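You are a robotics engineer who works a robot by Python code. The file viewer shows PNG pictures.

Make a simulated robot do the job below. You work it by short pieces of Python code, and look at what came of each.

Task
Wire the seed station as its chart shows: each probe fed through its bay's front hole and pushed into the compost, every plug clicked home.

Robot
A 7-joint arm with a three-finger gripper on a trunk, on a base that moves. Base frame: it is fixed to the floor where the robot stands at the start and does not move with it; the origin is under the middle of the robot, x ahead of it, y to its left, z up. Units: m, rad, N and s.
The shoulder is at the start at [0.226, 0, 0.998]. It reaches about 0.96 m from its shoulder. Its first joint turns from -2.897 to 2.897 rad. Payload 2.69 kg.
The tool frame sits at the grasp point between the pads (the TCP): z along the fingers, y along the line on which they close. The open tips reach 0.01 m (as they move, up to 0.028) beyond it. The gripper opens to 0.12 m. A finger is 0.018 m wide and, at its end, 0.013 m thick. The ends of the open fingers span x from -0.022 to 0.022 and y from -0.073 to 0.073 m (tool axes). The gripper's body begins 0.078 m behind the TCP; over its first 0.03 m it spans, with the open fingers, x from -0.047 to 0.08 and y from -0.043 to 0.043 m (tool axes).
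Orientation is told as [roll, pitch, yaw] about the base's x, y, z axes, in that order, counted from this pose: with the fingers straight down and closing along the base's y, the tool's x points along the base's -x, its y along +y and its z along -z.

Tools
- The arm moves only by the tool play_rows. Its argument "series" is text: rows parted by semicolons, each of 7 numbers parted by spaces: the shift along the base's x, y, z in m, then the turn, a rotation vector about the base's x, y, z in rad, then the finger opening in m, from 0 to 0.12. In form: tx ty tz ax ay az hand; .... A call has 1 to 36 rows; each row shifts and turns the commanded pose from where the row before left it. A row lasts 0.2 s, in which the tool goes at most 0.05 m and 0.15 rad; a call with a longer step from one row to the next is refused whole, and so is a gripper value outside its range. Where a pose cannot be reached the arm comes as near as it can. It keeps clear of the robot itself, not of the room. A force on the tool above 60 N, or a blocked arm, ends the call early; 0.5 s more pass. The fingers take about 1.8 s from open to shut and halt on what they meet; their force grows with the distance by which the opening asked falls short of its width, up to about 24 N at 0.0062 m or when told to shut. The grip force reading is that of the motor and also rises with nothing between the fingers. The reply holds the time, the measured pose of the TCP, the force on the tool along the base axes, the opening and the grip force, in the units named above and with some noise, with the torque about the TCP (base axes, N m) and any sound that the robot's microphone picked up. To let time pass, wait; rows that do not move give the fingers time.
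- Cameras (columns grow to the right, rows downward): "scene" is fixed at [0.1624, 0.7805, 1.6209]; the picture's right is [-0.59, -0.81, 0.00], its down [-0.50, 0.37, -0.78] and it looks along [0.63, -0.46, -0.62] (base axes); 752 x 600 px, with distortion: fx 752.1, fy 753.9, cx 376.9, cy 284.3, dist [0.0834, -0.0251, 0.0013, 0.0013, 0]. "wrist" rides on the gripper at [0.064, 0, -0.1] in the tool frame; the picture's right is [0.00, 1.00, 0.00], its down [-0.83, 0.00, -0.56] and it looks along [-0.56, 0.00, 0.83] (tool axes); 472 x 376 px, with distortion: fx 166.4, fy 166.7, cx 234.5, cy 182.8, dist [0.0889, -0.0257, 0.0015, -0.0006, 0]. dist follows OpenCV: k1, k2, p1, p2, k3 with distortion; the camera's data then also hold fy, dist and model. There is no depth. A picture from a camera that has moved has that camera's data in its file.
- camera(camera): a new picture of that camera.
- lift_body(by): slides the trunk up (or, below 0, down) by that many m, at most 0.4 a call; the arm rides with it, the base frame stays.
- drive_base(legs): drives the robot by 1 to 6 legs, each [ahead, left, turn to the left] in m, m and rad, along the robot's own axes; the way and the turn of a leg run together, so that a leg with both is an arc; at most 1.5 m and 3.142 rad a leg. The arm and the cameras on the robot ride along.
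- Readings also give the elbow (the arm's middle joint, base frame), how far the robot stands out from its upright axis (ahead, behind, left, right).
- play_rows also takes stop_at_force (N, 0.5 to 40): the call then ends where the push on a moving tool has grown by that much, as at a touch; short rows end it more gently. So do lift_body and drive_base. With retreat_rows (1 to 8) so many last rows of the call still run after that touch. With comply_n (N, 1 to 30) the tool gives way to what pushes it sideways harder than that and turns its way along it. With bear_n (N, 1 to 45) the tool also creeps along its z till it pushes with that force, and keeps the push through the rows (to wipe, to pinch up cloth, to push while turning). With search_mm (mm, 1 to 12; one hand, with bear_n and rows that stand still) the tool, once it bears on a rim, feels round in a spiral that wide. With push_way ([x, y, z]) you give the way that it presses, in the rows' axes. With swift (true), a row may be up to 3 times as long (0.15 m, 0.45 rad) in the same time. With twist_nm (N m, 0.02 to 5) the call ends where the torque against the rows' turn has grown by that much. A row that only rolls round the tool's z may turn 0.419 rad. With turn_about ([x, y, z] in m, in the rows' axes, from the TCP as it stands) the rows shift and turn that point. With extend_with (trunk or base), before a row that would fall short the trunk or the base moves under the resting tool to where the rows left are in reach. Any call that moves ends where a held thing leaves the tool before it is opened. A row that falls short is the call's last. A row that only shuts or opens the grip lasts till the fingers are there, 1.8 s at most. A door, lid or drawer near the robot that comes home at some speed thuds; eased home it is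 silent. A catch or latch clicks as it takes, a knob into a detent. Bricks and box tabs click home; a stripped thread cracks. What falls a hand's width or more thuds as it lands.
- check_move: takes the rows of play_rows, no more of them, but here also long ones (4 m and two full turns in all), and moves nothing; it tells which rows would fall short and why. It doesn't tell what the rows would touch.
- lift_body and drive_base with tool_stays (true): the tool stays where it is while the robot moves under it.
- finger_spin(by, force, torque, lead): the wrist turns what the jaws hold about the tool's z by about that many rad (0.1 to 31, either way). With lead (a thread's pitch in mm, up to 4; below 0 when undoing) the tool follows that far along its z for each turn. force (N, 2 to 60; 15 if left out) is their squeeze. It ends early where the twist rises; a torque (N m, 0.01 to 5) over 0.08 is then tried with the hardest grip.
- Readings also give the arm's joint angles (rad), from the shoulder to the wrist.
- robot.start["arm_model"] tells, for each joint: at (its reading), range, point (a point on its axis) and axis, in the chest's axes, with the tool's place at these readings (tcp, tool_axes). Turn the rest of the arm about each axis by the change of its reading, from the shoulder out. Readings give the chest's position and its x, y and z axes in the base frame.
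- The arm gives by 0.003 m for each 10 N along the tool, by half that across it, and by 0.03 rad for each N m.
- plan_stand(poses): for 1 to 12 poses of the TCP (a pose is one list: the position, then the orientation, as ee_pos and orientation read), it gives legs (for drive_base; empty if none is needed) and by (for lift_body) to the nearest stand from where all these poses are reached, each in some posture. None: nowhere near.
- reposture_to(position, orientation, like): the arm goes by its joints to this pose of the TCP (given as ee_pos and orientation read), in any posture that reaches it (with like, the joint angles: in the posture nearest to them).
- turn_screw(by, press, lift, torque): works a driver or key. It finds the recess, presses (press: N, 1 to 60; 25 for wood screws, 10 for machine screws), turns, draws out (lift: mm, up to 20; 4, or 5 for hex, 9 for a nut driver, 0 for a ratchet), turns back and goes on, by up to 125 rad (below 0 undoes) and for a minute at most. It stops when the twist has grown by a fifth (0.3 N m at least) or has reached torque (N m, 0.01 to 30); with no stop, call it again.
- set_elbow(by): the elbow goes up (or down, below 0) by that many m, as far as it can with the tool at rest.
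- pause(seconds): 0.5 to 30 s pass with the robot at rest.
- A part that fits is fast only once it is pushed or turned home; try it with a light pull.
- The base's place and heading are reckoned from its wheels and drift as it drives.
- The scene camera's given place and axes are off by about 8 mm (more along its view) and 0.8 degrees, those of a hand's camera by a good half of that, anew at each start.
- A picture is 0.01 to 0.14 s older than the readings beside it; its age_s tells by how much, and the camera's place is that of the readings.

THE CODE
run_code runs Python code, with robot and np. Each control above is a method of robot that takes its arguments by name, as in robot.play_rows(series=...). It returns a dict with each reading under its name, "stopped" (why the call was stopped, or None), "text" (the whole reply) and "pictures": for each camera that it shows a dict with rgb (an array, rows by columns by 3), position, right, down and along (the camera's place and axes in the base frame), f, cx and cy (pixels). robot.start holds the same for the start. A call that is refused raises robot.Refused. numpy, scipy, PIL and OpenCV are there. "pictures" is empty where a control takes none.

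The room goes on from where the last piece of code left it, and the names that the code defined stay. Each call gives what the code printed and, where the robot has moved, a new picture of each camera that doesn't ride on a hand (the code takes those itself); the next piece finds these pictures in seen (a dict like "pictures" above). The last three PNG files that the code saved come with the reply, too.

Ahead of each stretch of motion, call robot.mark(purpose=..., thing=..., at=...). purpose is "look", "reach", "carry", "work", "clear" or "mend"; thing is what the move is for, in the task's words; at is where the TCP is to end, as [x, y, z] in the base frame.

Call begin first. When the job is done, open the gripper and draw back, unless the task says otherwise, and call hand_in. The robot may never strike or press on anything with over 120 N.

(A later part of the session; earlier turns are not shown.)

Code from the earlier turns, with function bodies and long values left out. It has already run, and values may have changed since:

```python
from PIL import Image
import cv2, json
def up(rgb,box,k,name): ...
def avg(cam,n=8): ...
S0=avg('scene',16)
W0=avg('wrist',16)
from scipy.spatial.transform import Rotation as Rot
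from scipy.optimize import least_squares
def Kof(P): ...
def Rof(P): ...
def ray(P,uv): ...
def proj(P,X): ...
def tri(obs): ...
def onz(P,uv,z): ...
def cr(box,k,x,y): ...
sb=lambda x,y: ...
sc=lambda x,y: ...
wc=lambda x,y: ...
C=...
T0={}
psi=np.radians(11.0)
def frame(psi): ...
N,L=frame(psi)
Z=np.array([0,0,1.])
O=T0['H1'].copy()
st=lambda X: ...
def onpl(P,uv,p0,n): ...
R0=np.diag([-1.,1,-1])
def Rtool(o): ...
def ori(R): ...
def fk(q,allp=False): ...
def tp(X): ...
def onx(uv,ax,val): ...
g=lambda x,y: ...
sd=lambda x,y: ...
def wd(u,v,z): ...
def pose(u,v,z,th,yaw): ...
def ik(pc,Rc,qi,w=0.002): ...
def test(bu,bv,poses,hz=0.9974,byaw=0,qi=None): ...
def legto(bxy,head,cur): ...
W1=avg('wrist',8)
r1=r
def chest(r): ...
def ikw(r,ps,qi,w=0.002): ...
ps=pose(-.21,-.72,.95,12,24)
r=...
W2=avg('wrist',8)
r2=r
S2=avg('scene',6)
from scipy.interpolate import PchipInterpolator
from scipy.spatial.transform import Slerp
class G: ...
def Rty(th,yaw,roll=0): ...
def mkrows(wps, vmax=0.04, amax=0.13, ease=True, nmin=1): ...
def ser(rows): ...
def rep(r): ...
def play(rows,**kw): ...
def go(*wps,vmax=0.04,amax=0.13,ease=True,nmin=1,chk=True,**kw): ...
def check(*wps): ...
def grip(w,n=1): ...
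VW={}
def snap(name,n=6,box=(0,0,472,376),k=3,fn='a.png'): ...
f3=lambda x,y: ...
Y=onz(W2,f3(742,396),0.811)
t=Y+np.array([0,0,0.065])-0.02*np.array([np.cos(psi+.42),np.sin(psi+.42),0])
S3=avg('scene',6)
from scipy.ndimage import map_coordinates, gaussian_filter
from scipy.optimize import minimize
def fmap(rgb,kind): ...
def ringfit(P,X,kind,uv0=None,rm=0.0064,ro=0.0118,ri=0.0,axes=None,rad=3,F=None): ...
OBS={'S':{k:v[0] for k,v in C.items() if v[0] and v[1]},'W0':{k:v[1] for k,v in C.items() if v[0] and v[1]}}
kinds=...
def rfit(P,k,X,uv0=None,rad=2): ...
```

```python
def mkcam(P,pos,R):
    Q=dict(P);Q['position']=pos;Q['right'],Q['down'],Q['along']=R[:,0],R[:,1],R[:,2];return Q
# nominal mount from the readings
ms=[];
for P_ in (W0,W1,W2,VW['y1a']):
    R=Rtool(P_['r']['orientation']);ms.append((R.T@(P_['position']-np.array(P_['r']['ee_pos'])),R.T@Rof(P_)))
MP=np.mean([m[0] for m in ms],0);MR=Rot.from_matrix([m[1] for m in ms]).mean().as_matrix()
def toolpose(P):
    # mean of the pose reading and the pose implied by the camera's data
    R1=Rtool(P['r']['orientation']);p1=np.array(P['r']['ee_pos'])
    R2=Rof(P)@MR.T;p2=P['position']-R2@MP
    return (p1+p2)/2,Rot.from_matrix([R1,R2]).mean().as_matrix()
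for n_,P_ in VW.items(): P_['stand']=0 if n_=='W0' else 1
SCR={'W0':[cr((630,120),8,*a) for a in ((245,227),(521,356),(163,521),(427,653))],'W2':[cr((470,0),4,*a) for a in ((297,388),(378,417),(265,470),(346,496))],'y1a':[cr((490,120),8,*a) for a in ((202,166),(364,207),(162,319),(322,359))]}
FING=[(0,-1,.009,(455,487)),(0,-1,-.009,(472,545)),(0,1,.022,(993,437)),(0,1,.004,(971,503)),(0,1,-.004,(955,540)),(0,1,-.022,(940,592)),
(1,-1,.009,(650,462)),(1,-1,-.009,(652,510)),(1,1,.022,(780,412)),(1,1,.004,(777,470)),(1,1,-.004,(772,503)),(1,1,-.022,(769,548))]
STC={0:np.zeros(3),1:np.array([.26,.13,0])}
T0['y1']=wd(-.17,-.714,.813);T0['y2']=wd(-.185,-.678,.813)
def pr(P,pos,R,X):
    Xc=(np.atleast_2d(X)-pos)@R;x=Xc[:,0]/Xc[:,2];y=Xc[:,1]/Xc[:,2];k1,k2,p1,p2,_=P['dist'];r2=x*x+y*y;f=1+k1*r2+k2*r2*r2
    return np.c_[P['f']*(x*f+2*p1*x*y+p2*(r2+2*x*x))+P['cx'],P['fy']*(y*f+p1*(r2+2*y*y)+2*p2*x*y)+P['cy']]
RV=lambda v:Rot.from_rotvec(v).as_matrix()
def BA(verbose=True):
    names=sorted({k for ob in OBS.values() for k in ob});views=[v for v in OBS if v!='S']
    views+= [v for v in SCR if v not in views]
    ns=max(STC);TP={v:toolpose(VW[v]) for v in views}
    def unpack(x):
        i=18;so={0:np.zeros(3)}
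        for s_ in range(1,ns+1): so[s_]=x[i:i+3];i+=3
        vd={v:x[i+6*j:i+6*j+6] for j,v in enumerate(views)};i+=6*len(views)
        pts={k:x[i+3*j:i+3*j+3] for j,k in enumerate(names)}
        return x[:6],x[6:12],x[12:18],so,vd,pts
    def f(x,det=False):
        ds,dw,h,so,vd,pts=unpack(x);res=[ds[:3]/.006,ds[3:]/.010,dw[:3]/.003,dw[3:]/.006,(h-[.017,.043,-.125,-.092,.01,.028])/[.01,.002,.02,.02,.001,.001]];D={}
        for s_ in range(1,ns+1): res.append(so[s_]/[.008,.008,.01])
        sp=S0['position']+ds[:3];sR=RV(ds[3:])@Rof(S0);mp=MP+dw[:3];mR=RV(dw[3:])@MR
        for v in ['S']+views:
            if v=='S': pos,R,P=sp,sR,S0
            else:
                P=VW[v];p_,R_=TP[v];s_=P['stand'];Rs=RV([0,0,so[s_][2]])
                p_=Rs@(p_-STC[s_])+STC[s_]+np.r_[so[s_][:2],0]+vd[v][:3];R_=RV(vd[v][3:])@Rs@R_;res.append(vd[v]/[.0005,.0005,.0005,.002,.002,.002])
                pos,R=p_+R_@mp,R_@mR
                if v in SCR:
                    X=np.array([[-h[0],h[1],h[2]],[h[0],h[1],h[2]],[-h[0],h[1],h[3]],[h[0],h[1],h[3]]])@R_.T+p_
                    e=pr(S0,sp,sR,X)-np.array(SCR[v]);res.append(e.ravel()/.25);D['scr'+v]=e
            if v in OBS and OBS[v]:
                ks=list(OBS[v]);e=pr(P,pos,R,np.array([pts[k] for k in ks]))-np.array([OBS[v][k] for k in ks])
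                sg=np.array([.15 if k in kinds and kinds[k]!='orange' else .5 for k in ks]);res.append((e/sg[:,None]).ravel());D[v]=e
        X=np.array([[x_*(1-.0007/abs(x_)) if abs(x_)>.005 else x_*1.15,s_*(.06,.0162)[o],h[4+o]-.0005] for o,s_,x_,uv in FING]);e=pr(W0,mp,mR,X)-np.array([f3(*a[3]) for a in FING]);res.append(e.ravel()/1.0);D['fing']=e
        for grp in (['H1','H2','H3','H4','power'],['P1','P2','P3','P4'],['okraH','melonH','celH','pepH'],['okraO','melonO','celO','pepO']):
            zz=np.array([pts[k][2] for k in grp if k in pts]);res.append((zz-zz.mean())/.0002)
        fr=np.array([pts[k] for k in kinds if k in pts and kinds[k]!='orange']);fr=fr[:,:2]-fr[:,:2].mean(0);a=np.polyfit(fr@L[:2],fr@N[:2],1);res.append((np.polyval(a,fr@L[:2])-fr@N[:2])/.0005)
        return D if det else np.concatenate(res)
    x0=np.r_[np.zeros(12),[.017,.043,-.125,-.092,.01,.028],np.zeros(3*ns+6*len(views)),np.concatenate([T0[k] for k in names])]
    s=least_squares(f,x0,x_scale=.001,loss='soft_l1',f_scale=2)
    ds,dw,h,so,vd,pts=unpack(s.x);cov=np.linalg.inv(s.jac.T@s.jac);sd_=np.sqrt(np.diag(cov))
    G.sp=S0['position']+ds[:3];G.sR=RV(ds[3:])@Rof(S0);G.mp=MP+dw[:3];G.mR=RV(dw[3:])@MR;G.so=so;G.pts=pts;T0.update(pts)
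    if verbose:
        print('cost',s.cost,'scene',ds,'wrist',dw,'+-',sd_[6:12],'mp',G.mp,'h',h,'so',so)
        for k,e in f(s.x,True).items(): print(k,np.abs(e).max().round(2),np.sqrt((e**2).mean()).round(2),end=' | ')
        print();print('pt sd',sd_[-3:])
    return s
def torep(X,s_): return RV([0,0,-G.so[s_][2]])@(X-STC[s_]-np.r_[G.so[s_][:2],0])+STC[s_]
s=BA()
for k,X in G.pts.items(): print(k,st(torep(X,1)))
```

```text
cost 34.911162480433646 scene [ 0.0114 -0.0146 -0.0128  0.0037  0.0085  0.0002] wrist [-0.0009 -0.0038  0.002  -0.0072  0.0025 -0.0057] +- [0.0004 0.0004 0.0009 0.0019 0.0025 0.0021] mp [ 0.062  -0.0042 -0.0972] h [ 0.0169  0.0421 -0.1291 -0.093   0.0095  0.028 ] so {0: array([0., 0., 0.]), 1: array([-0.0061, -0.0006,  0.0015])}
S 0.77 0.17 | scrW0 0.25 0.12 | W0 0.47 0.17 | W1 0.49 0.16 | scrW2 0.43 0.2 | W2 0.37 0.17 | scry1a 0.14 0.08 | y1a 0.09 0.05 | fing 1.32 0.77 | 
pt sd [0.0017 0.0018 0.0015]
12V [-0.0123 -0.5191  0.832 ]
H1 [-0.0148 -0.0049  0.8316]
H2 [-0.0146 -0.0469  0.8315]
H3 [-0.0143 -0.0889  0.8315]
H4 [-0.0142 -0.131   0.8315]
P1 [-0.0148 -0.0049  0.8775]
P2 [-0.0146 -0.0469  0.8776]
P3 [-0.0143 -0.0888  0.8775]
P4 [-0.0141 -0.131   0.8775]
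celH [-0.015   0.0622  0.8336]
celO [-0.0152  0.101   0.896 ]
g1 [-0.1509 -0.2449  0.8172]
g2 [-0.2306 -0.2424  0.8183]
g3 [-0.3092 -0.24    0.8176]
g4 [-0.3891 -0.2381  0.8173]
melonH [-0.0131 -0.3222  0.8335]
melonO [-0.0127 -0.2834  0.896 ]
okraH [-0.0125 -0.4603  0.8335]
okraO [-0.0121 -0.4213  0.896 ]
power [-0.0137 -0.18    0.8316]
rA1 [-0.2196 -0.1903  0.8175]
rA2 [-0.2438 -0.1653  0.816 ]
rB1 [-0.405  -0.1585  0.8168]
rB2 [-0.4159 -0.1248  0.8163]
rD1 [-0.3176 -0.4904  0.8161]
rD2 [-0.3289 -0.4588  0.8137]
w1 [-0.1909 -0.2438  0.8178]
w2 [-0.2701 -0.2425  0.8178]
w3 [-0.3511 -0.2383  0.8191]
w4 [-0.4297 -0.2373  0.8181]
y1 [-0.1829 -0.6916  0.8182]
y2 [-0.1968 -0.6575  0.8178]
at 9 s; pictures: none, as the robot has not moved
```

```python
G.stand=1
def setframe():
    global N,L,O,psi,SM
    pts={k:torep(X,G.stand) for k,X in G.pts.items()}
    fr=np.array([pts[k] for k in kinds if k in pts and kinds[k]!='orange']);u_,s_,vt=np.linalg.svd(fr[:,:2]-fr[:,:2].mean(0));l=vt[0]*np.sign(vt[0][1])
    psi=np.arctan2(-l[0],l[1]);N,L=frame(psi);O=pts['H1'].copy();O[2]=0
    SM={k:st(X) for k,X in pts.items() if k in kinds}
setframe();print(np.degrees(psi),O);print({k:v.round(4) for k,v in SM.items()})
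def wcam(P):
    p_,R_=toolpose(P);return mkcam(P,p_+R_@G.mp,R_@G.mR)
def scam(P): return mkcam(P,torep(G.sp,G.stand),RV([0,0,-G.so[G.stand][2]])@G.sR)
def fmap(rgb,kind):
    a=rgb.astype(float);r_,g_,b_=a[...,0],a[...,1],a[...,2]
    if kind=='white': return np.minimum(g_,b_)
    if kind=='yellow': return (r_+g_)/2-b_
    if kind=='orange': return r_-b_
    if kind=='red': return r_-1.3*g_
    if kind=='grey': return b_-r_*0.9
def dirv(yaw,pit=0): 
    a=psi+np.radians(yaw);b=np.radians(pit);return np.array([np.cos(a)*np.cos(b),np.sin(a)*np.cos(b),np.sin(b)])
def hull(P,c,d,ln,rad):
    a=np.cross(d,[0.01,0.02,1.]);a/=np.linalg.norm(a);b=np.cross(d,a);t=np.linspace(0,2*np.pi,24,endpoint=False);ci=rad*(np.outer(np.cos(t),a)+np.outer(np.sin(t),b))
    uv=pr(P,P['position'],Rof(P),np.vstack([c+d*ln/2+ci,c-d*ln/2+ci]))
    h=cv2.convexHull(uv.astype(np.float32),returnPoints=False)[:,0];return uv[h]
def hscore(P,F,c,d,ln,rad,off=1.0):
    h=hull(P,c,d,ln,rad);h=np.vstack([h,h[:1]]);s=np.r_[0,np.cumsum(np.linalg.norm(np.diff(h,axis=0),axis=1))]
    seg=np.diff(h,axis=0);ls=np.linalg.norm(seg,axis=1)+1e-9;nn=np.c_[seg[:,1],-seg[:,0]]/ls[:,None];nn*=np.sign(((h[:-1]+seg/2-h.mean(0))*nn).sum(1))[:,None]
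    m=np.maximum(1,np.ceil(ls/1.0)).astype(int);idx=np.repeat(np.arange(len(ls)),m);fr=np.concatenate([(np.arange(k)+.5)/k for k in m]);w=(ls/m)[idx]
    q=h[idx]+seg[idx]*fr[:,None];n=nn[idx]
    sm=lambda q:map_coordinates(F,[q[:,1],q[:,0]],order=1,mode='nearest')
    return ((sm(q-off*n)-sm(q+off*n))*w).sum()/w.sum()
DIM={'yellow':(.027,.0075),'red':(.028,.006),'grey':(.028,.006),'white':(.028,.006)}
def fitplug(cams,kind,c0,yaw0,free=(0,1,3),pit0=0,grid=0.004,show=None,dim=None):
    Fs=[gaussian_filter(fmap(P['rgb'],kind),0.6) for P in cams];dim=dim or DIM[kind]
    x0=np.r_[st(np.array(c0))*1e3,yaw0,pit0,dim[0]*1e3,dim[1]*1e3];free=list(free)
    def cost(y,off=1.0):
        x=x0.copy();x[free]=y;return -sum(hscore(P,F,wd(*x[:3]/1e3),dirv(x[3],x[4]),x[5]/1e3,x[6]/1e3,off) for P,F in zip(cams,Fs))
    y=x0[free].copy()
    if grid:
        gs=np.arange(-grid*1e3,grid*1e3+.1,2);y=min((y+np.r_[i,j,np.zeros(len(y)-2)] for i in gs for j in gs),key=lambda y:cost(y,1.5))
    for it in range(2):
        stp=np.array([1,1,1,4,4,1,.5])[free];y=minimize(cost,y,method='Nelder-Mead',options={'xatol':.03,'fatol':.005,'initial_simplex':np.vstack([y,y+np.diag(stp)])}).x
    x=x0.copy();x[free]=y;c=wd(*x[:3]/1e3);d=dirv(x[3],x[4])
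    print('fit',kind,x.round(1),'score',round(-cost(y),1))
    if show:
        ims=[]
        for P in cams:
            uv=proj(P,c)[0];b=(int(np.clip(uv[0]-45,0,P['rgb'].shape[1]-90)),int(np.clip(uv[1]-45,0,P['rgb'].shape[0]-90)));k=7
            im=cv2.resize(np.ascontiguousarray(P['rgb'][b[1]:b[1]+90,b[0]:b[0]+90]),None,fx=k,fy=k,interpolation=cv2.INTER_CUBIC)
            h=((hull(P,c,d,x[5]/1e3,x[6]/1e3)-b+.5)*k).astype(np.int32);cv2.polylines(im,[h],True,(0,255,255),1);ims.append(im)
        Image.fromarray(np.hstack(ims)).save(show)
    return c,x[3],x[4],x
cams=[wcam(VW['y1a']),wcam(W2),scam(S0)]
c,yw,pt,x=fitplug(cams,'yellow',torep(G.pts['y1'],1),24,free=(0,1,2,3,5,6),show='a.png')
fitplug([wcam(W1),wcam(W2),scam(S0)],'red',torep(G.pts['rD1'],1),24,free=(0,1,2,3,5,6),show='b.png')
fitplug([wcam(W1),scam(S0)],'white',torep(G.pts['w1'],1),-92,free=(0,1,2,3,5,6),show='c.png')
fitplug([wcam(W1),scam(S0)],'grey',torep(G.pts['g1'],1),-92,free=(0,1,2,3,5,6))
```

```text
11.279705347424887 [1.0172 0.6022 0.    ]
{'12V': array([-0.0001, -0.5142,  0.832 ]), 'H1': array([0.    , 0.    , 0.8316]), 'H2': array([ 0.    , -0.042 ,  0.8315]), 'H3': array([ 0.    , -0.0841,  0.8315]), 'H4': array([ 0.    , -0.1261,  0.8315]), 'P1': array([0.    , 0.    , 0.8775]), 'P2': array([ 0.    , -0.042 ,  0.8776]), 'P3': array([ 0.0001, -0.084 ,  0.8775]), 'P4': array([ 0.0001, -0.1261,  0.8775]), 'celH': array([0.0001, 0.067 , 0.8336]), 'celO': array([0.0001, 0.1059, 0.896 ]), 'melonH': array([ 0.0001, -0.3173,  0.8335]), 'melonO': array([ 0.0007, -0.2785,  0.896 ]), 'okraH': array([ 0.0001, -0.4554,  0.8335]), 'okraO': array([ 0.0007, -0.4165,  0.896 ]), 'power': array([ 0.0003, -0.1752,  0.8316])}
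fit yellow [-170.8 -685.6  818.4   22.5    0.    21.4    6.9] score 116.5
fit red [-304.5 -484.6  815.6   20.9    0.    24.5    5.6] score 116.8
fit white [-176.7 -239.4  817.7  -91.3    0.    22.2    4.7] score 142.5
fit grey [-135.6 -240.6  816.   -90.     0.    21.7    6.1] score 48.5
at 9 s; pictures: a.png, b.png, c.png
```

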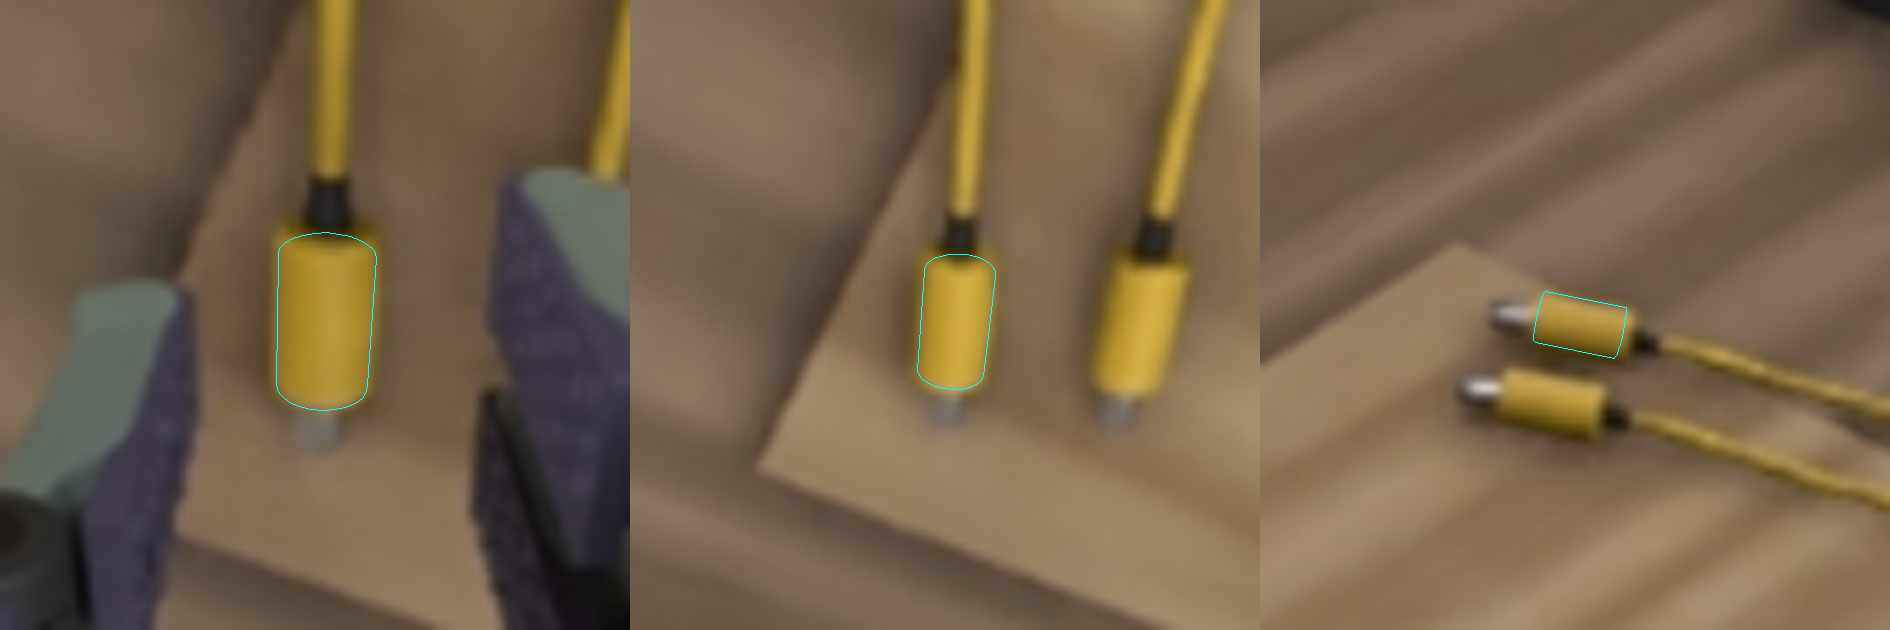

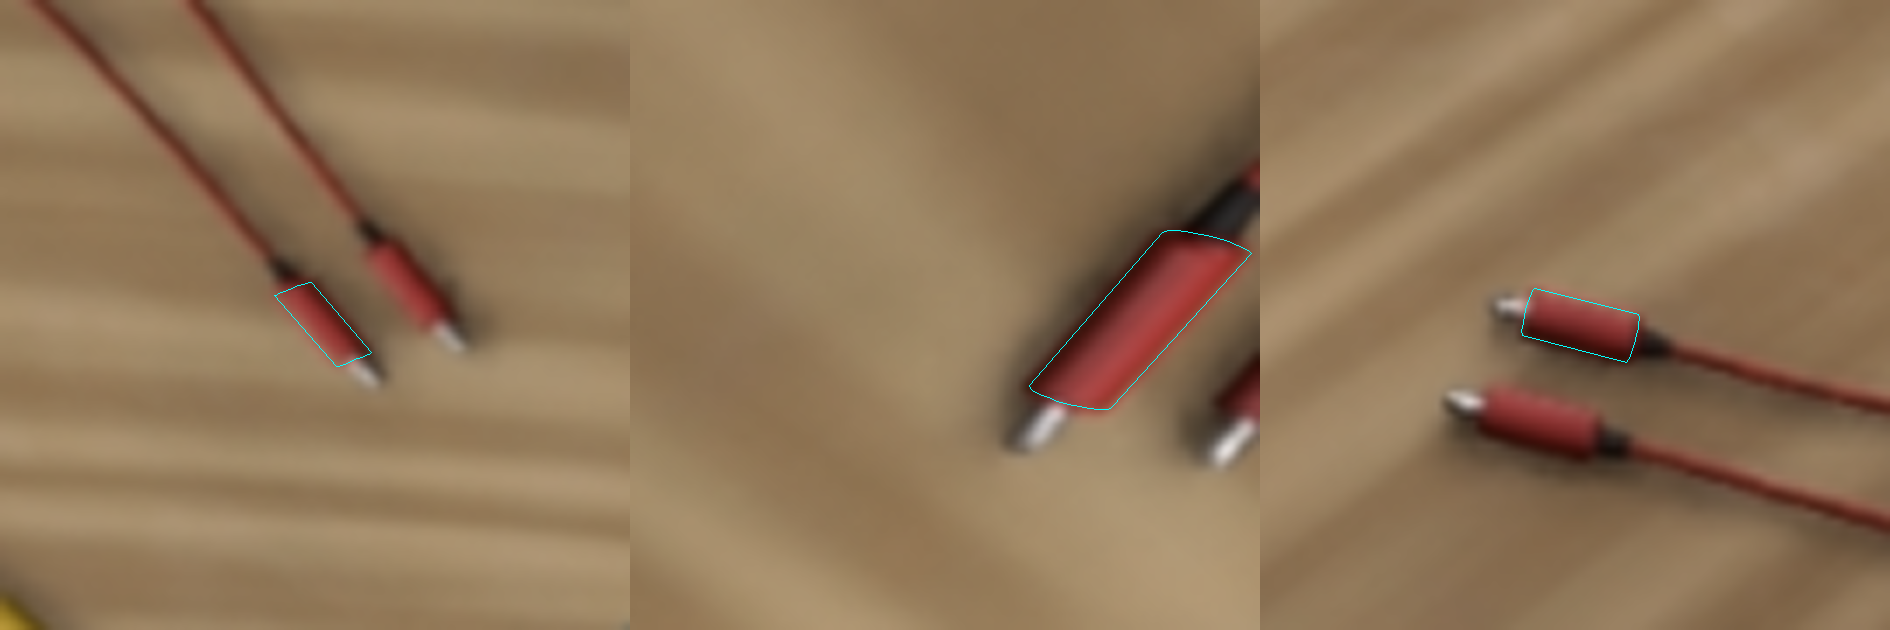

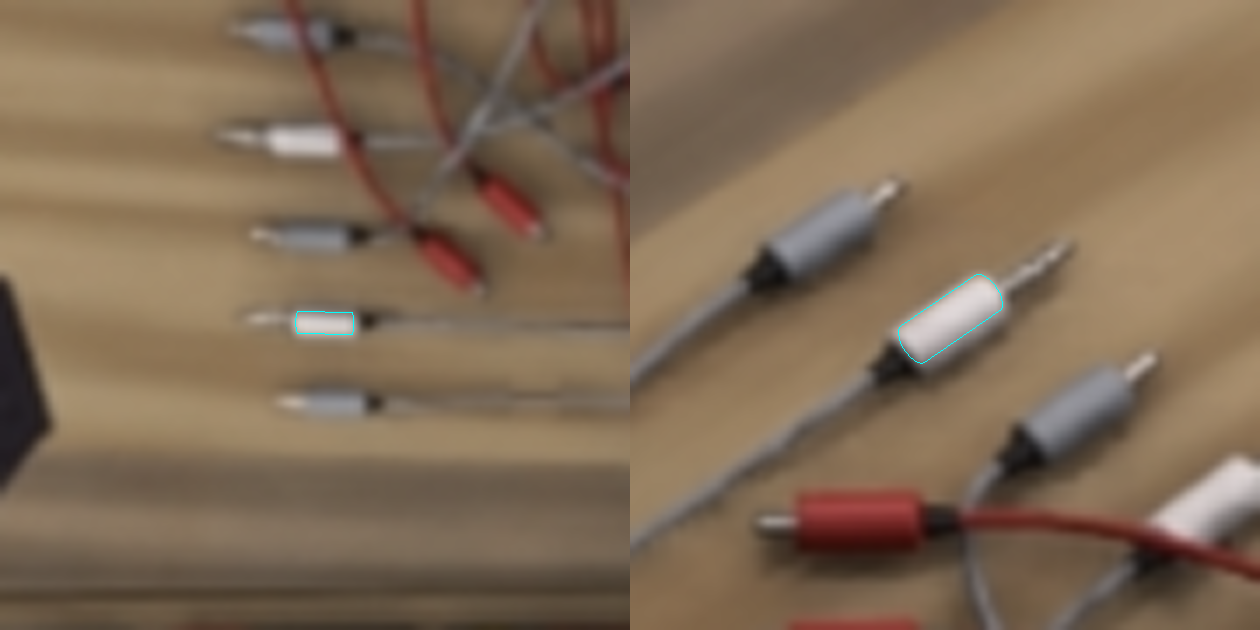

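```python
DIM={'yellow':(.0235,.007),'red':(.0255,.0058),'grey':(.025,.006),'white':(.025,.0056)}
SC=scam(S0)
def intool(P,uv,tp,ax,val):
    p_,R_=tp;o,d=ray(P,uv);o=R_.T@(o-p_);d=R_.T@d;return o+d*(val-o[ax])/d[ax]
tp3=toolpose(VW['y1a']);tp0=toolpose(W0);S0t=mkcam(S0,G.sp,G.sR)
print('box low corner',intool(SC,cr((490,120),8,57,231),tp3,0,-.047),intool(S0t,cr((630,120),8,113,362),tp0,0,-.047))
def loc(P,uv,tp):
    p_,R_=tp;o,d=ray(P,uv);return R_.T@(o-p_),R_.T@d
def tri2(rs):
    A=sum(np.eye(3)-np.outer(d,d) for o,d in rs);b=sum((np.eye(3)-np.outer(d,d))@o for o,d in rs);return np.linalg.solve(A,b)
print(tri2([loc(SC,cr((490,120),8,57,231),tp3),loc(S0t,cr((630,120),8,113,362),tp0)]))
print('body corner',intool(SC,cr((490,120),8,128,350),tp3,1,.042),intool(SC,cr((490,120),8,360,397),tp3,1,.042))
g5=lambda x,y:cr((450,60),5,x,y)
print('tips',[intool(SC,g5(*a),tp3,1,.029) for a in ((223,762),(273,776),(295,781),(348,793))])
print('knuckle',[intool(SC,g5(*a),tp3,1,.027) for a in ((246,650),(378,684))])
for k,p_ in {'mel_tl':sb(712,347),'mel_tr':sb(889,247),'mel_base_tl':sb(727,453),'okra_tr':sb(1066,150),'ctl_tl':sb(273,552),'ctl_bl':sb(337,755),'ctl_tr':sb(678,333),'cel_tr':sb(243,604)}.items(): print(k,st(onpl(SC,p_,O+.001*N,N)))
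print('mat corner',st(tri([(SC,sd(133,235)),(wcam(W2),f3(660,459))])[0]),'edge',[st(onz(wcam(W1),f3(*a),.808)) for a in ((300,70),(640,85),(1000,93))])
c,yw,pt,x=fitplug(cams[:2],'yellow',c,23,free=(0,1,3));print(st(c))
up(S0['rgb'],(40,260,160,390),8,'a.png')
```

```text
box low corner [-0.047  -0.002  -0.0821] [-0.047   0.0115 -0.088 ]
[-0.0455  0.0136 -0.0901]
body corner [-0.0226  0.042  -0.084 ] [ 0.0264  0.042  -0.087 ]
tips [array([-0.0217,  0.029 ,  0.025 ]), array([-0.0033,  0.029 ,  0.0251]), array([0.0047, 0.029 , 0.0247]), array([0.0238, 0.029 , 0.0236])]
knuckle [array([-0.0238,  0.027 , -0.0214]), array([ 0.0234,  0.027 , -0.0219])]
mel_tl [ 0.001  -0.2178  0.9258]
mel_tr [ 0.001  -0.34    0.9271]
mel_base_tl [ 0.001  -0.2177  0.8565]
okra_tr [ 0.001  -0.4782  0.9264]
ctl_tl [0.001  0.0247 0.9439]
ctl_bl [0.001  0.0245 0.8155]
ctl_tr [ 0.001  -0.1989  0.9445]
cel_tr [0.001  0.0439 0.926 ]
mat corner [-0.1167 -0.7064  0.8098] edge [array([-0.4784, -0.3803,  0.808 ]), array([-0.4767, -0.1679,  0.808 ]), array([-0.4724,  0.0664,  0.808 ])]
fit yellow [-170.8 -685.6  818.4   23.1    0.    23.5    7. ] score 79.8
[-0.1708 -0.6856  0.8184]
at 9 s; pictures: a.png
```

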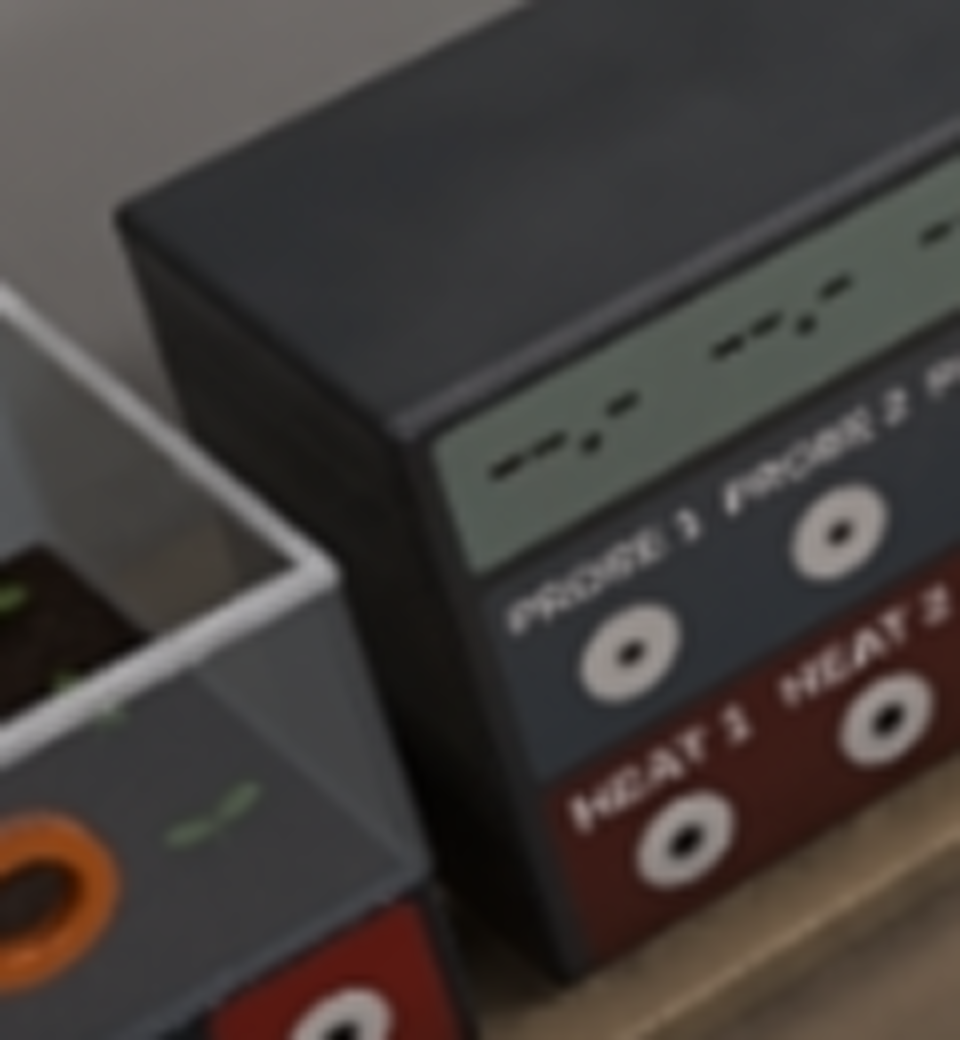

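```python
def ztip(w): return 0.028-0.056*(1-np.sqrt(1-((w-0.038)/2/0.056)**2))
def tcp_for(c,yaw,th,back,ztcp):
    R=Rty(th,yaw);g=c-back*dirv(yaw);zg=(ztcp-g[2])/np.cos(np.radians(th));return g-zg*R[:,2],R
TH=9
t,Rg=tcp_for(c,23,TH,0.0105,0.8405)
robot.mark(purpose='reach',thing='yellow plug',at=list(t))
go((t+[0,0,.018],Rg,0.028),(t+[0,0,.0045],Rg,0.026),vmax=0.02)
r=play([[0,0,-0.001,0,0,0,0.026]]*8,stop_at_force=2.5)
print(r['text'])
snap('y1b')
```

```text
t 10.6 st [-0.1825 -0.6906  0.8446] err [ 1.1  0.7 -0.4] rerr [0.2 0.1 0. ] F [-0.2  0.4 -0.5] w 0.026 0.0 elb [-0.57 -0.67  1.03] q [ 1.56  1.64 -1.44  1.57  1.7  -1.56 -0.39] stop: None
   >> joints allow a turn about the tool's z of: [3.491, -2.618]
t 12.6 st [-0.1833 -0.6905  0.8404] err [0. 0. 0.] rerr [0. 0. 0.] F [-0.9 -0.7  0.8] w 0.026 0.1 elb [-0.57 -0.67  1.03] q [ 1.57  1.64 -1.45  1.57  1.7  -1.55 -0.39] stop: stopped in row 8: the force on the tool changed by as much as was asked; the commanded pose now lies on the row's line, as far along as the tool got
   >> joints allow a turn about the tool's z of: [3.316, -2.618]
   >> stopped in row 8: the force on the tool changed by as much as was asked; the commanded pose now lies on the row's line, as far along as the tool got
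time_s: 12.6
ee_pos: [0.9725, -0.1108, 0.8404]
orientation: [0.003, -0.156, 0.598]
contact_force: [-0.7, -0.9, 0.8]
moment: [0.04, 0.01, 0.03]
grip_width: 0.026
grip_force: 0.1
joint angles: [1.566, 1.639, -1.452, 1.573, 1.7, -1.548, -0.389]
elbow: [0.5892, -0.1694, 1.0277]
joints allow a turn about the tool's z of: [3.316, -2.618]
trunk travel left (down, up): [-0.577, 0.037]
robot x, y, heading: [0.2598, 0.1303, 0.187]
stands out: [0.69, 0.306, 0.306, 0.443]
chest position: [0.3838, 0.1556, 0.9987]
chest axes: [[0.9816, 0.1907, 0.0], [-0.1907, 0.9816, 0.0], [0.0, 0.0, 1.0]]
stopped in row 8: the force on the tool changed by as much as was asked; the commanded pose now lies on the row's line, as far along as the tool got
at 13 s; pictures: scene, a.png
```

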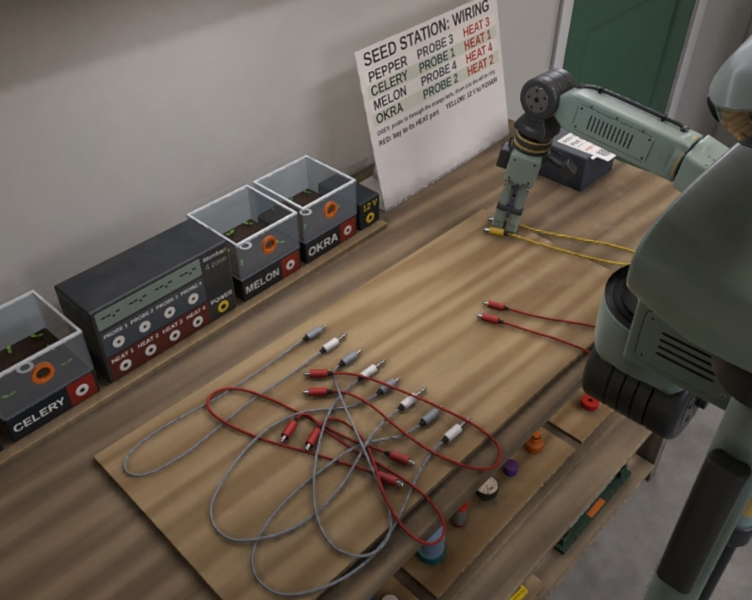

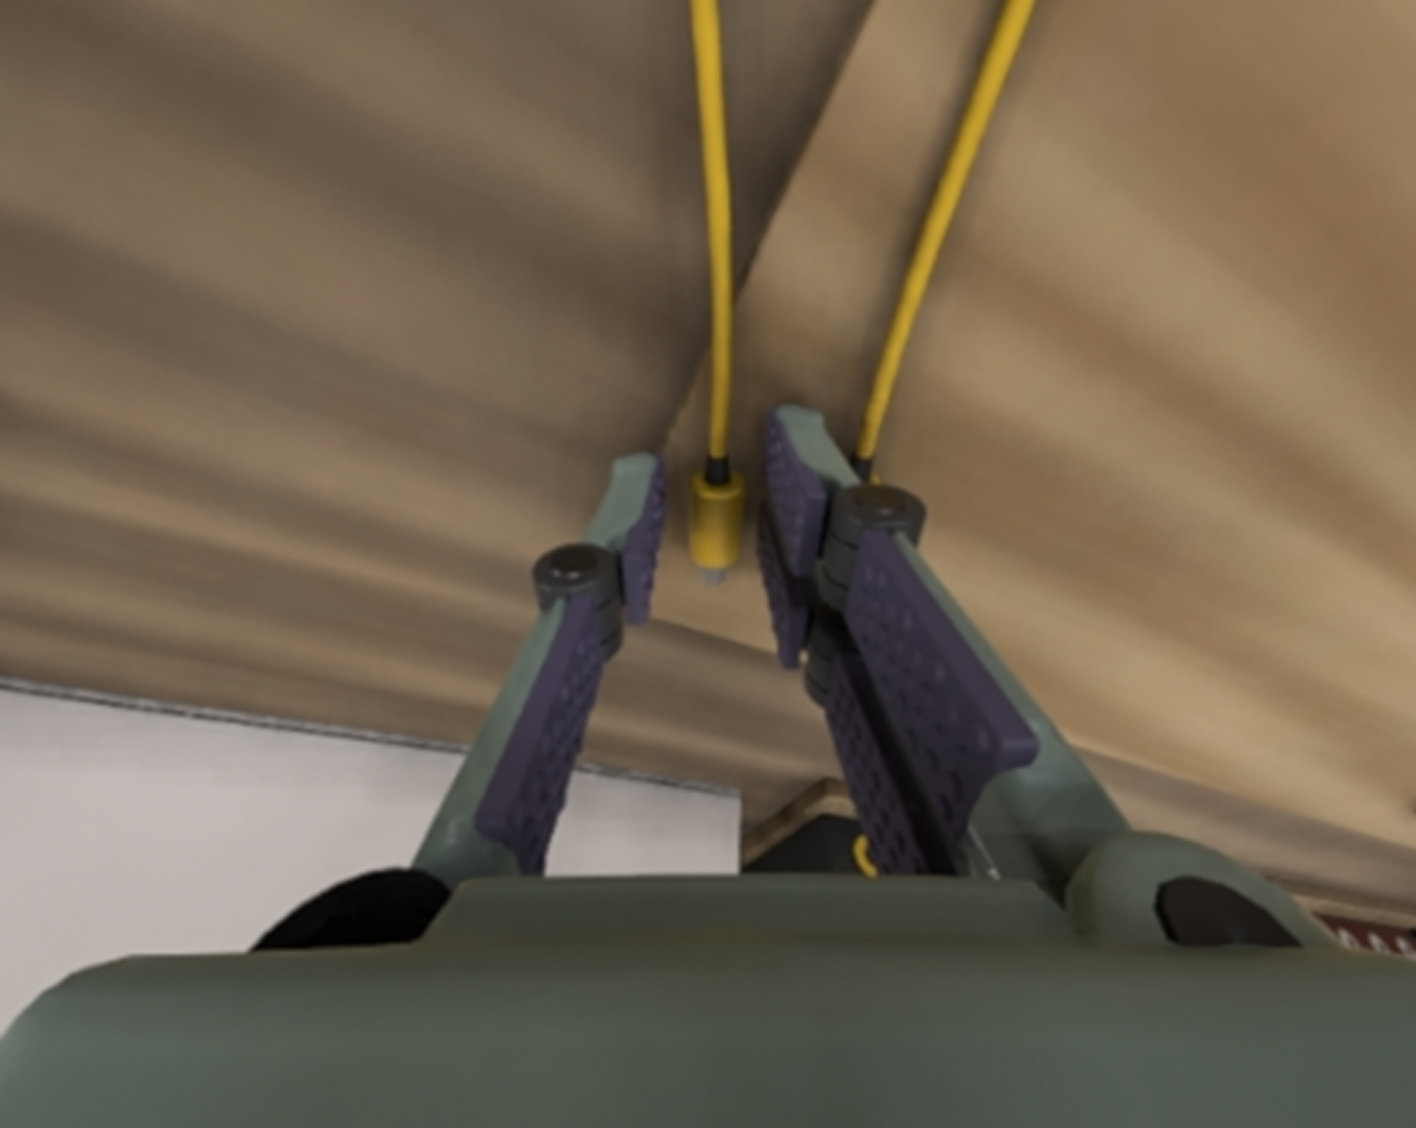

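```python
P=VW['y1b'];c1,yw,pt,x=fitplug([wcam(P)],'yellow',c,23,grid=0)
p_,R_=toolpose(P);print('in tool',R_.T@(c1-p_))
G.R=Rg
r=play([[0,0,-0.0004,0,0,0,0.018],[0,0,0,0,0,0,0.0]])
P=snap('y1c',box=(180,110,300,230),k=8);S_=avg('scene',4);up(S_['rgb'],(470,170,550,250),10,'b.png')
```

```text
fit yellow [-173.8 -686.   818.4   22.5    0.    23.5    7. ] score 21.4
in tool [-0.0079  0.0008  0.0234]
t 13.8 st [-0.1835 -0.6897  0.8383] err [-0.3  0.7 -1.7] rerr [0.2 0.1 0. ] F [ 0.4 -0.3  0.5] w 0.014 23.5 elb [-0.58 -0.67  1.03] q [ 1.57  1.64 -1.45  1.57  1.7  -1.55 -0.39] stop: None
   >> joints allow a turn about the tool's z of: [3.491, -2.618]
at 14 s; pictures: scene, a.png, b.png
```

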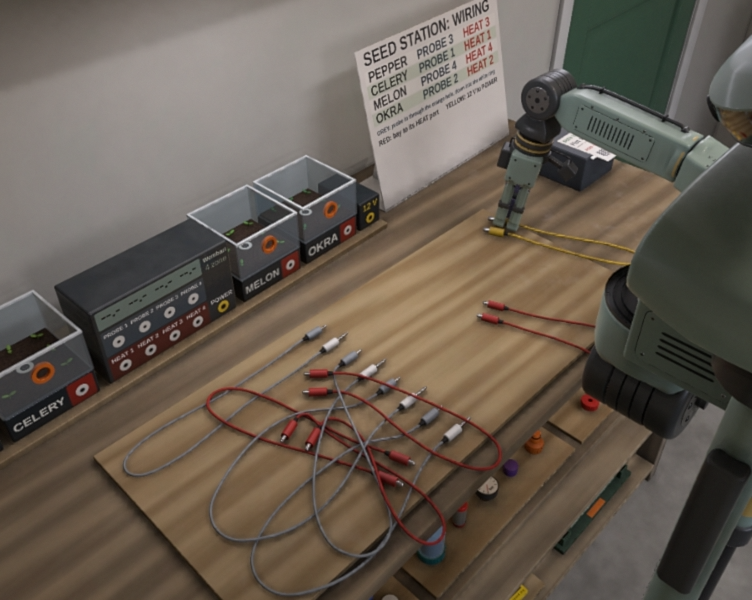

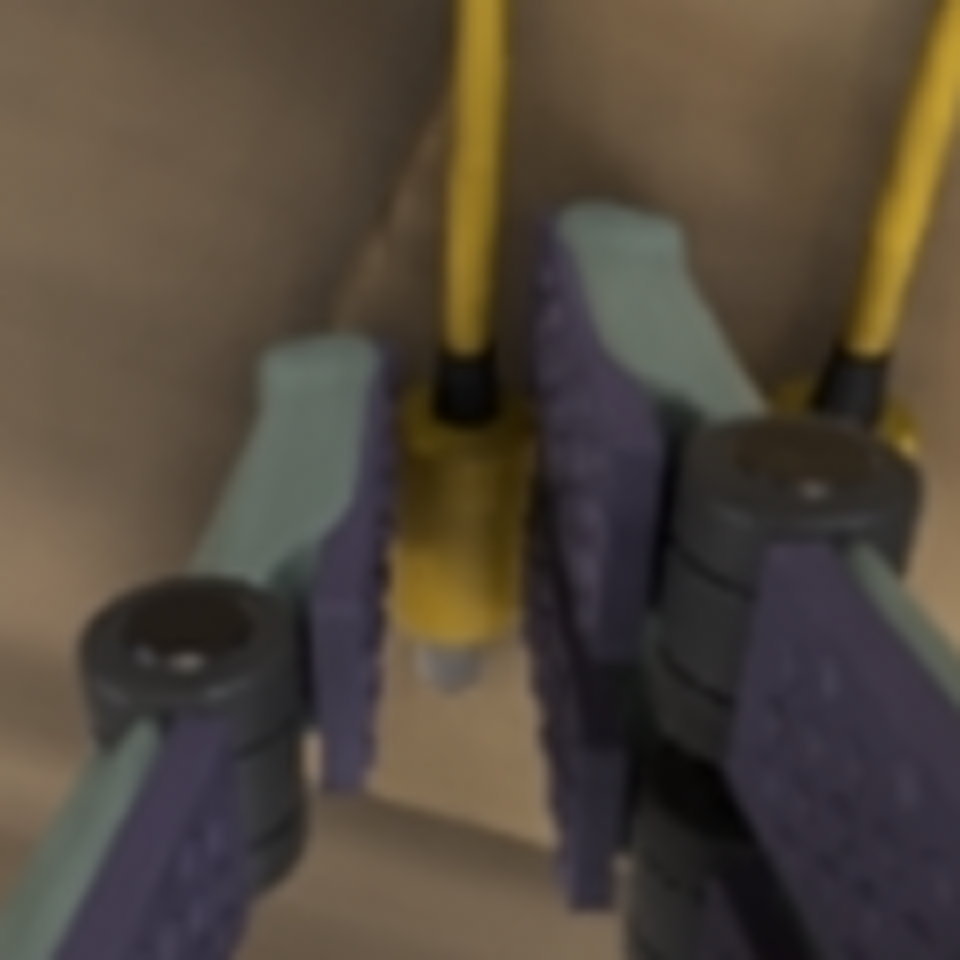

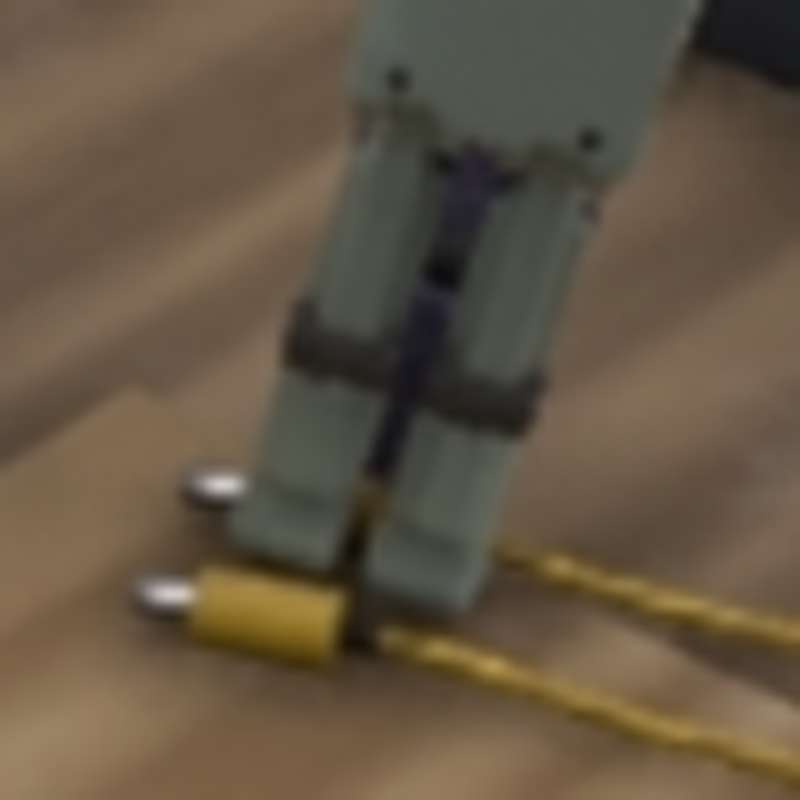

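```python
PIN={'yellow':.0105,'red':.0095,'grey':.0095,'white':.018};LEN={'yellow':.024,'red':.026,'grey':.026,'white':.026}
def sethold(kind,c,yaw,pit=0,tp=None):
    p_,R_=tp if tp is not None else ((np.array(G.r['ee_pos'])+G.p)/2,G.R)
    d=R_.T@dirv(yaw,pit);cc=R_.T@(c-p_);cc[1]=0;d[1]=0;d/=np.linalg.norm(d)
    G.kind=kind;G.hd=d;G.hs=cc+d*LEN[kind]/2;print('shoulder in tool',G.hs,'dir',d,'tilt',np.degrees(np.arctan2(d[2],-d[0])).round(1))
def at(X,gap,R=None,dv=0,dz=0):
    # TCP pose with the plug's shoulder 'gap' before the socket at station point X
    if R is None: R=Rty(np.degrees(np.arctan2(G.hd[2],-G.hd[0])),0)
    return wd(X[0]-gap,X[1]+dv,X[2]+dz)-R@G.hs,R
sethold('yellow',wd(-.1708,-.6856,.8175),23)
t,R=at(SM['12V'],0.036)
robot.mark(purpose='carry',thing='yellow plug to 12 V',at=list(t))
go((G.p+[0,0,.025]+0.01*L,None,0),((G.p+t)/2+[0,0,.03]-0.015*N,Rty(9,10),0),(t,R,0),vmax=0.035)
P=snap('y1d',box=(150,110,330,270),k=6);S_=avg('scene',4);up(S_['rgb'],(340,150,440,250),9,'b.png');P['S']=S_
```

```text
shoulder in tool [-0.0216  0.      0.0253] dir [-0.9877  0.      0.1564] tilt 9.0
t 16.0 st [-0.0634 -0.5141  0.8534] err [-2.  -0.3 -0.2] rerr [ 0.1 -0.  -0.2] F [-0.2 -0.2 -0.6] w 0.014 23.8 elb [-0.44 -0.63  1.06] q [ 1.18  1.73 -1.5   1.59  1.66 -1.49  0.43] stop: None
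   >> joints allow a turn about the tool's z of: [2.618, -3.316]
at 16 s; pictures: scene, a.png, b.png
```

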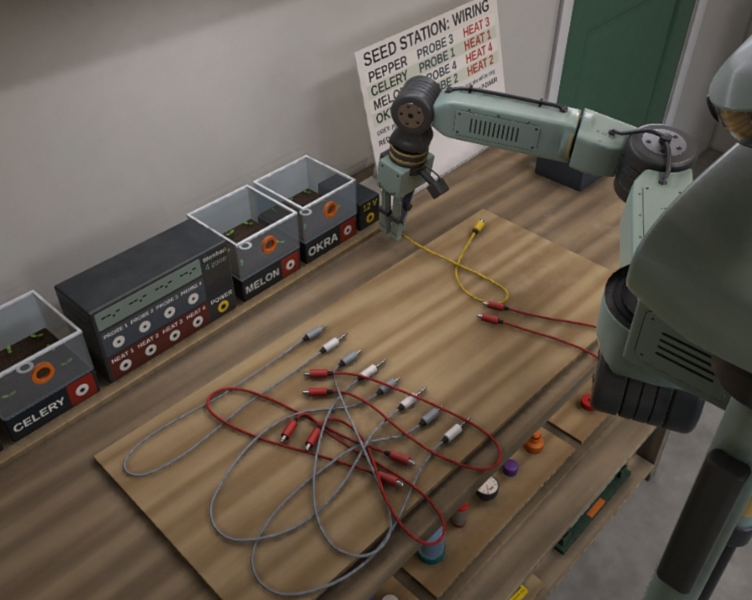

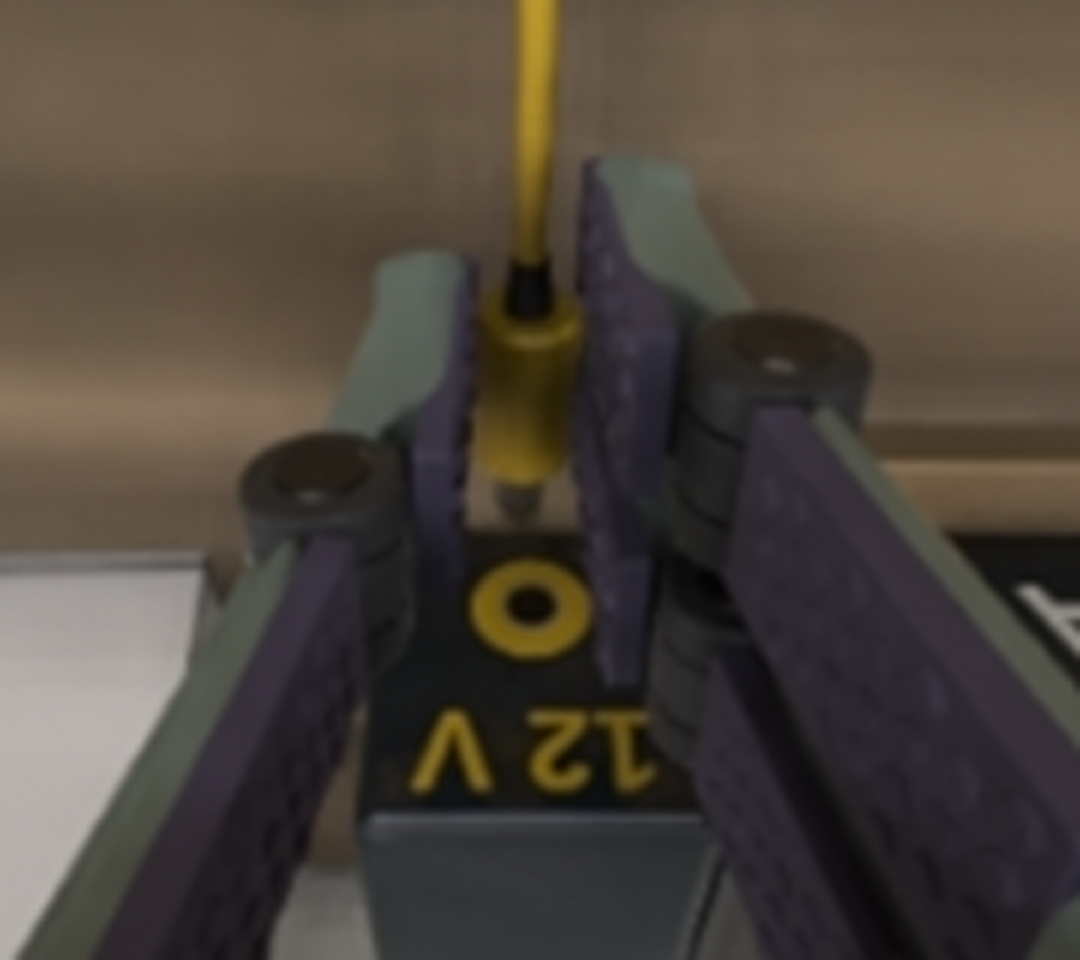

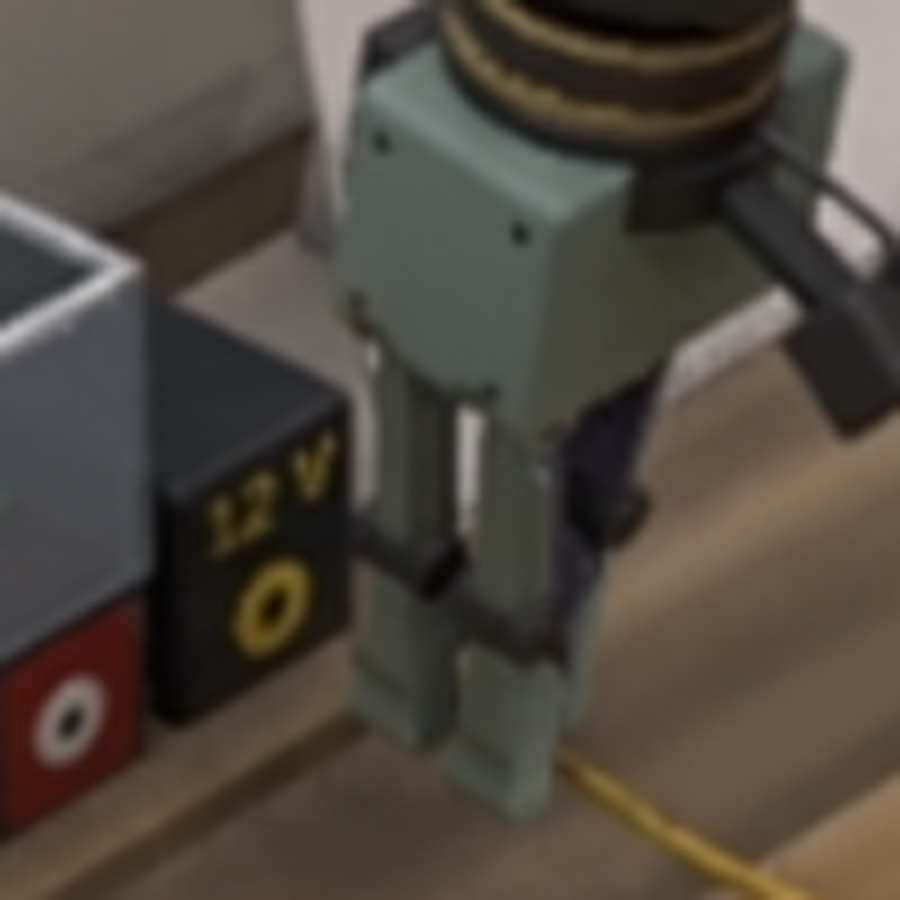

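```python
P=VW['y1d'];P['stand']=1;Wc=wcam(P)
uv,s_=ringfit(Wc,wd(*SM['12V']),'yellow',rm=.0068,ro=.0108,rad=3);print(uv,proj(Wc,wd(*SM['12V'])),s_)
print('socket on plane',st(onpl(Wc,uv,O,N)))
OBS['y1d']={'12V':uv}
SCR['y1d']=[cr((340,150),9,*a) for a in ((381,144),(519,234),(356,302),(487,396))]
s=BA();setframe();print(SM['12V'],SM['H1'],SM['okraH'])
Wc=wcam(P);print('socket on plane',st(onpl(Wc,uv,O,N)))
p_,R_=toolpose(P)
g6=lambda x,y:cr((150,110),6,x,y)
tip=G.hs+G.hd*PIN['yellow']
print('pred tip px',(proj(Wc,p_+R_@tip)[0]-[150,110]+.5)*6,'pred rear',(proj(Wc,p_+R_@(G.hs-G.hd*.024))[0]-[150,110]+.5)*6)
print('pin',intool(Wc,g6(517,505),(p_,R_),2,tip[2]),'rear',intool(Wc,g6(529,305),(p_,R_),2,(G.hs-G.hd*.024)[2]))
print('tip st',st(p_+R_@tip), 'cmd-read',st(G.p)-st(p_))
```

```text
[237.9172 210.8665] [[237.1512 211.7808]] 47.2710561930328
socket on plane [ 0.     -0.5134  0.8308]
cost 38.706305463413806 scene [ 0.0114 -0.0141 -0.0135  0.0039  0.009   0.0006] wrist [-0.0013 -0.004   0.0021 -0.0079  0.0045 -0.0073] +- [0.0004 0.0004 0.0009 0.0018 0.0019 0.0019] mp [ 0.0616 -0.0043 -0.0972] h [ 0.0169  0.0432 -0.1284 -0.0923  0.0095  0.0279] so {0: array([0., 0., 0.]), 1: array([-0.0061,  0.0005,  0.0012])}
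S 0.84 0.18 | scrW0 0.29 0.14 | W0 0.5 0.18 | W1 0.5 0.16 | scrW2 0.4 0.2 | W2 0.39 0.15 | scry1a 0.14 0.09 | y1a 0.17 0.09 | scry1d 0.33 0.17 | y1d 0.04 0.04 | fing 1.29 0.76 | 
pt sd [0.0016 0.0016 0.0013]
[-0.     -0.5139  0.8312] [0.    0.    0.831] [ 0.0001 -0.4551  0.8328]
socket on plane [ 0.     -0.5137  0.831 ]
pred tip px [523.1273 502.5898] pred rear [528.9861 320.5789]
pin [-0.0326 -0.0009  0.027 ] rear [0.0042 0.     0.0216]
tip st [-0.0272 -0.5155  0.8318] cmd-read [0.0022 0.0008 0.0003]
at 16 s; pictures: none, as the robot has not moved
```

```python
def resync(P=None):
    # take the commanded pose to be the measured one (in free air)
    if P is not None: G.p=toolpose(P)[0]
    else: G.p=np.array(G.r['ee_pos'])
def shoulder(r=None):
    r=r or G.r;return st(np.array(r['ee_pos'])+G.R@G.hs)
resync(P)
t,R=at([0,-.5137,.831],0.0135,R=G.R,dv=0.0009,dz=0.0003)
robot.mark(purpose='work',thing='yellow plug into 12 V',at=list(t+0.0135*N))
go((t,R,0),vmax=0.012)
r=play([list(0.0015*N)+[0,0,0,0]]*10,stop_at_force=8);print(shoulder())
P=snap('y1e',box=(150,110,330,270),k=6)
```

```text
t 17.2 st [-0.0389 -0.5128  0.8517] err [-0.  -0.  -1.2] rerr [ 0.2  0.  -0.1] F [-2.3  0.4  1. ] w 0.014 23.7 elb [-0.42 -0.62  1.05] q [ 1.11  1.72 -1.51  1.5   1.65 -1.5   0.4 ] stop: None
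   >> joints allow a turn about the tool's z of: [2.618, -3.316]
t 18.4 st [-0.0388 -0.5125  0.8518] err [0. 0. 0.] rerr [0. 0. 0.] F [-3.1 -0.1  0. ] w 0.014 24.2 elb [-0.42 -0.62  1.05] q [ 1.11  1.71 -1.5   1.5   1.65 -1.5   0.4 ] stop: stopped in row 4: the force on the tool changed by as much as was asked; the commanded pose now lies on the row's line, as far along as the tool got
   >> joints allow a turn about the tool's z of: [2.618, -3.316]
   >> stopped in row 4: the force on the tool changed by as much as was asked; the commanded pose now lies on the row's line, as far along as the tool got
[-0.0135 -0.5126  0.8301]
at 18 s; pictures: scene, a.png
```

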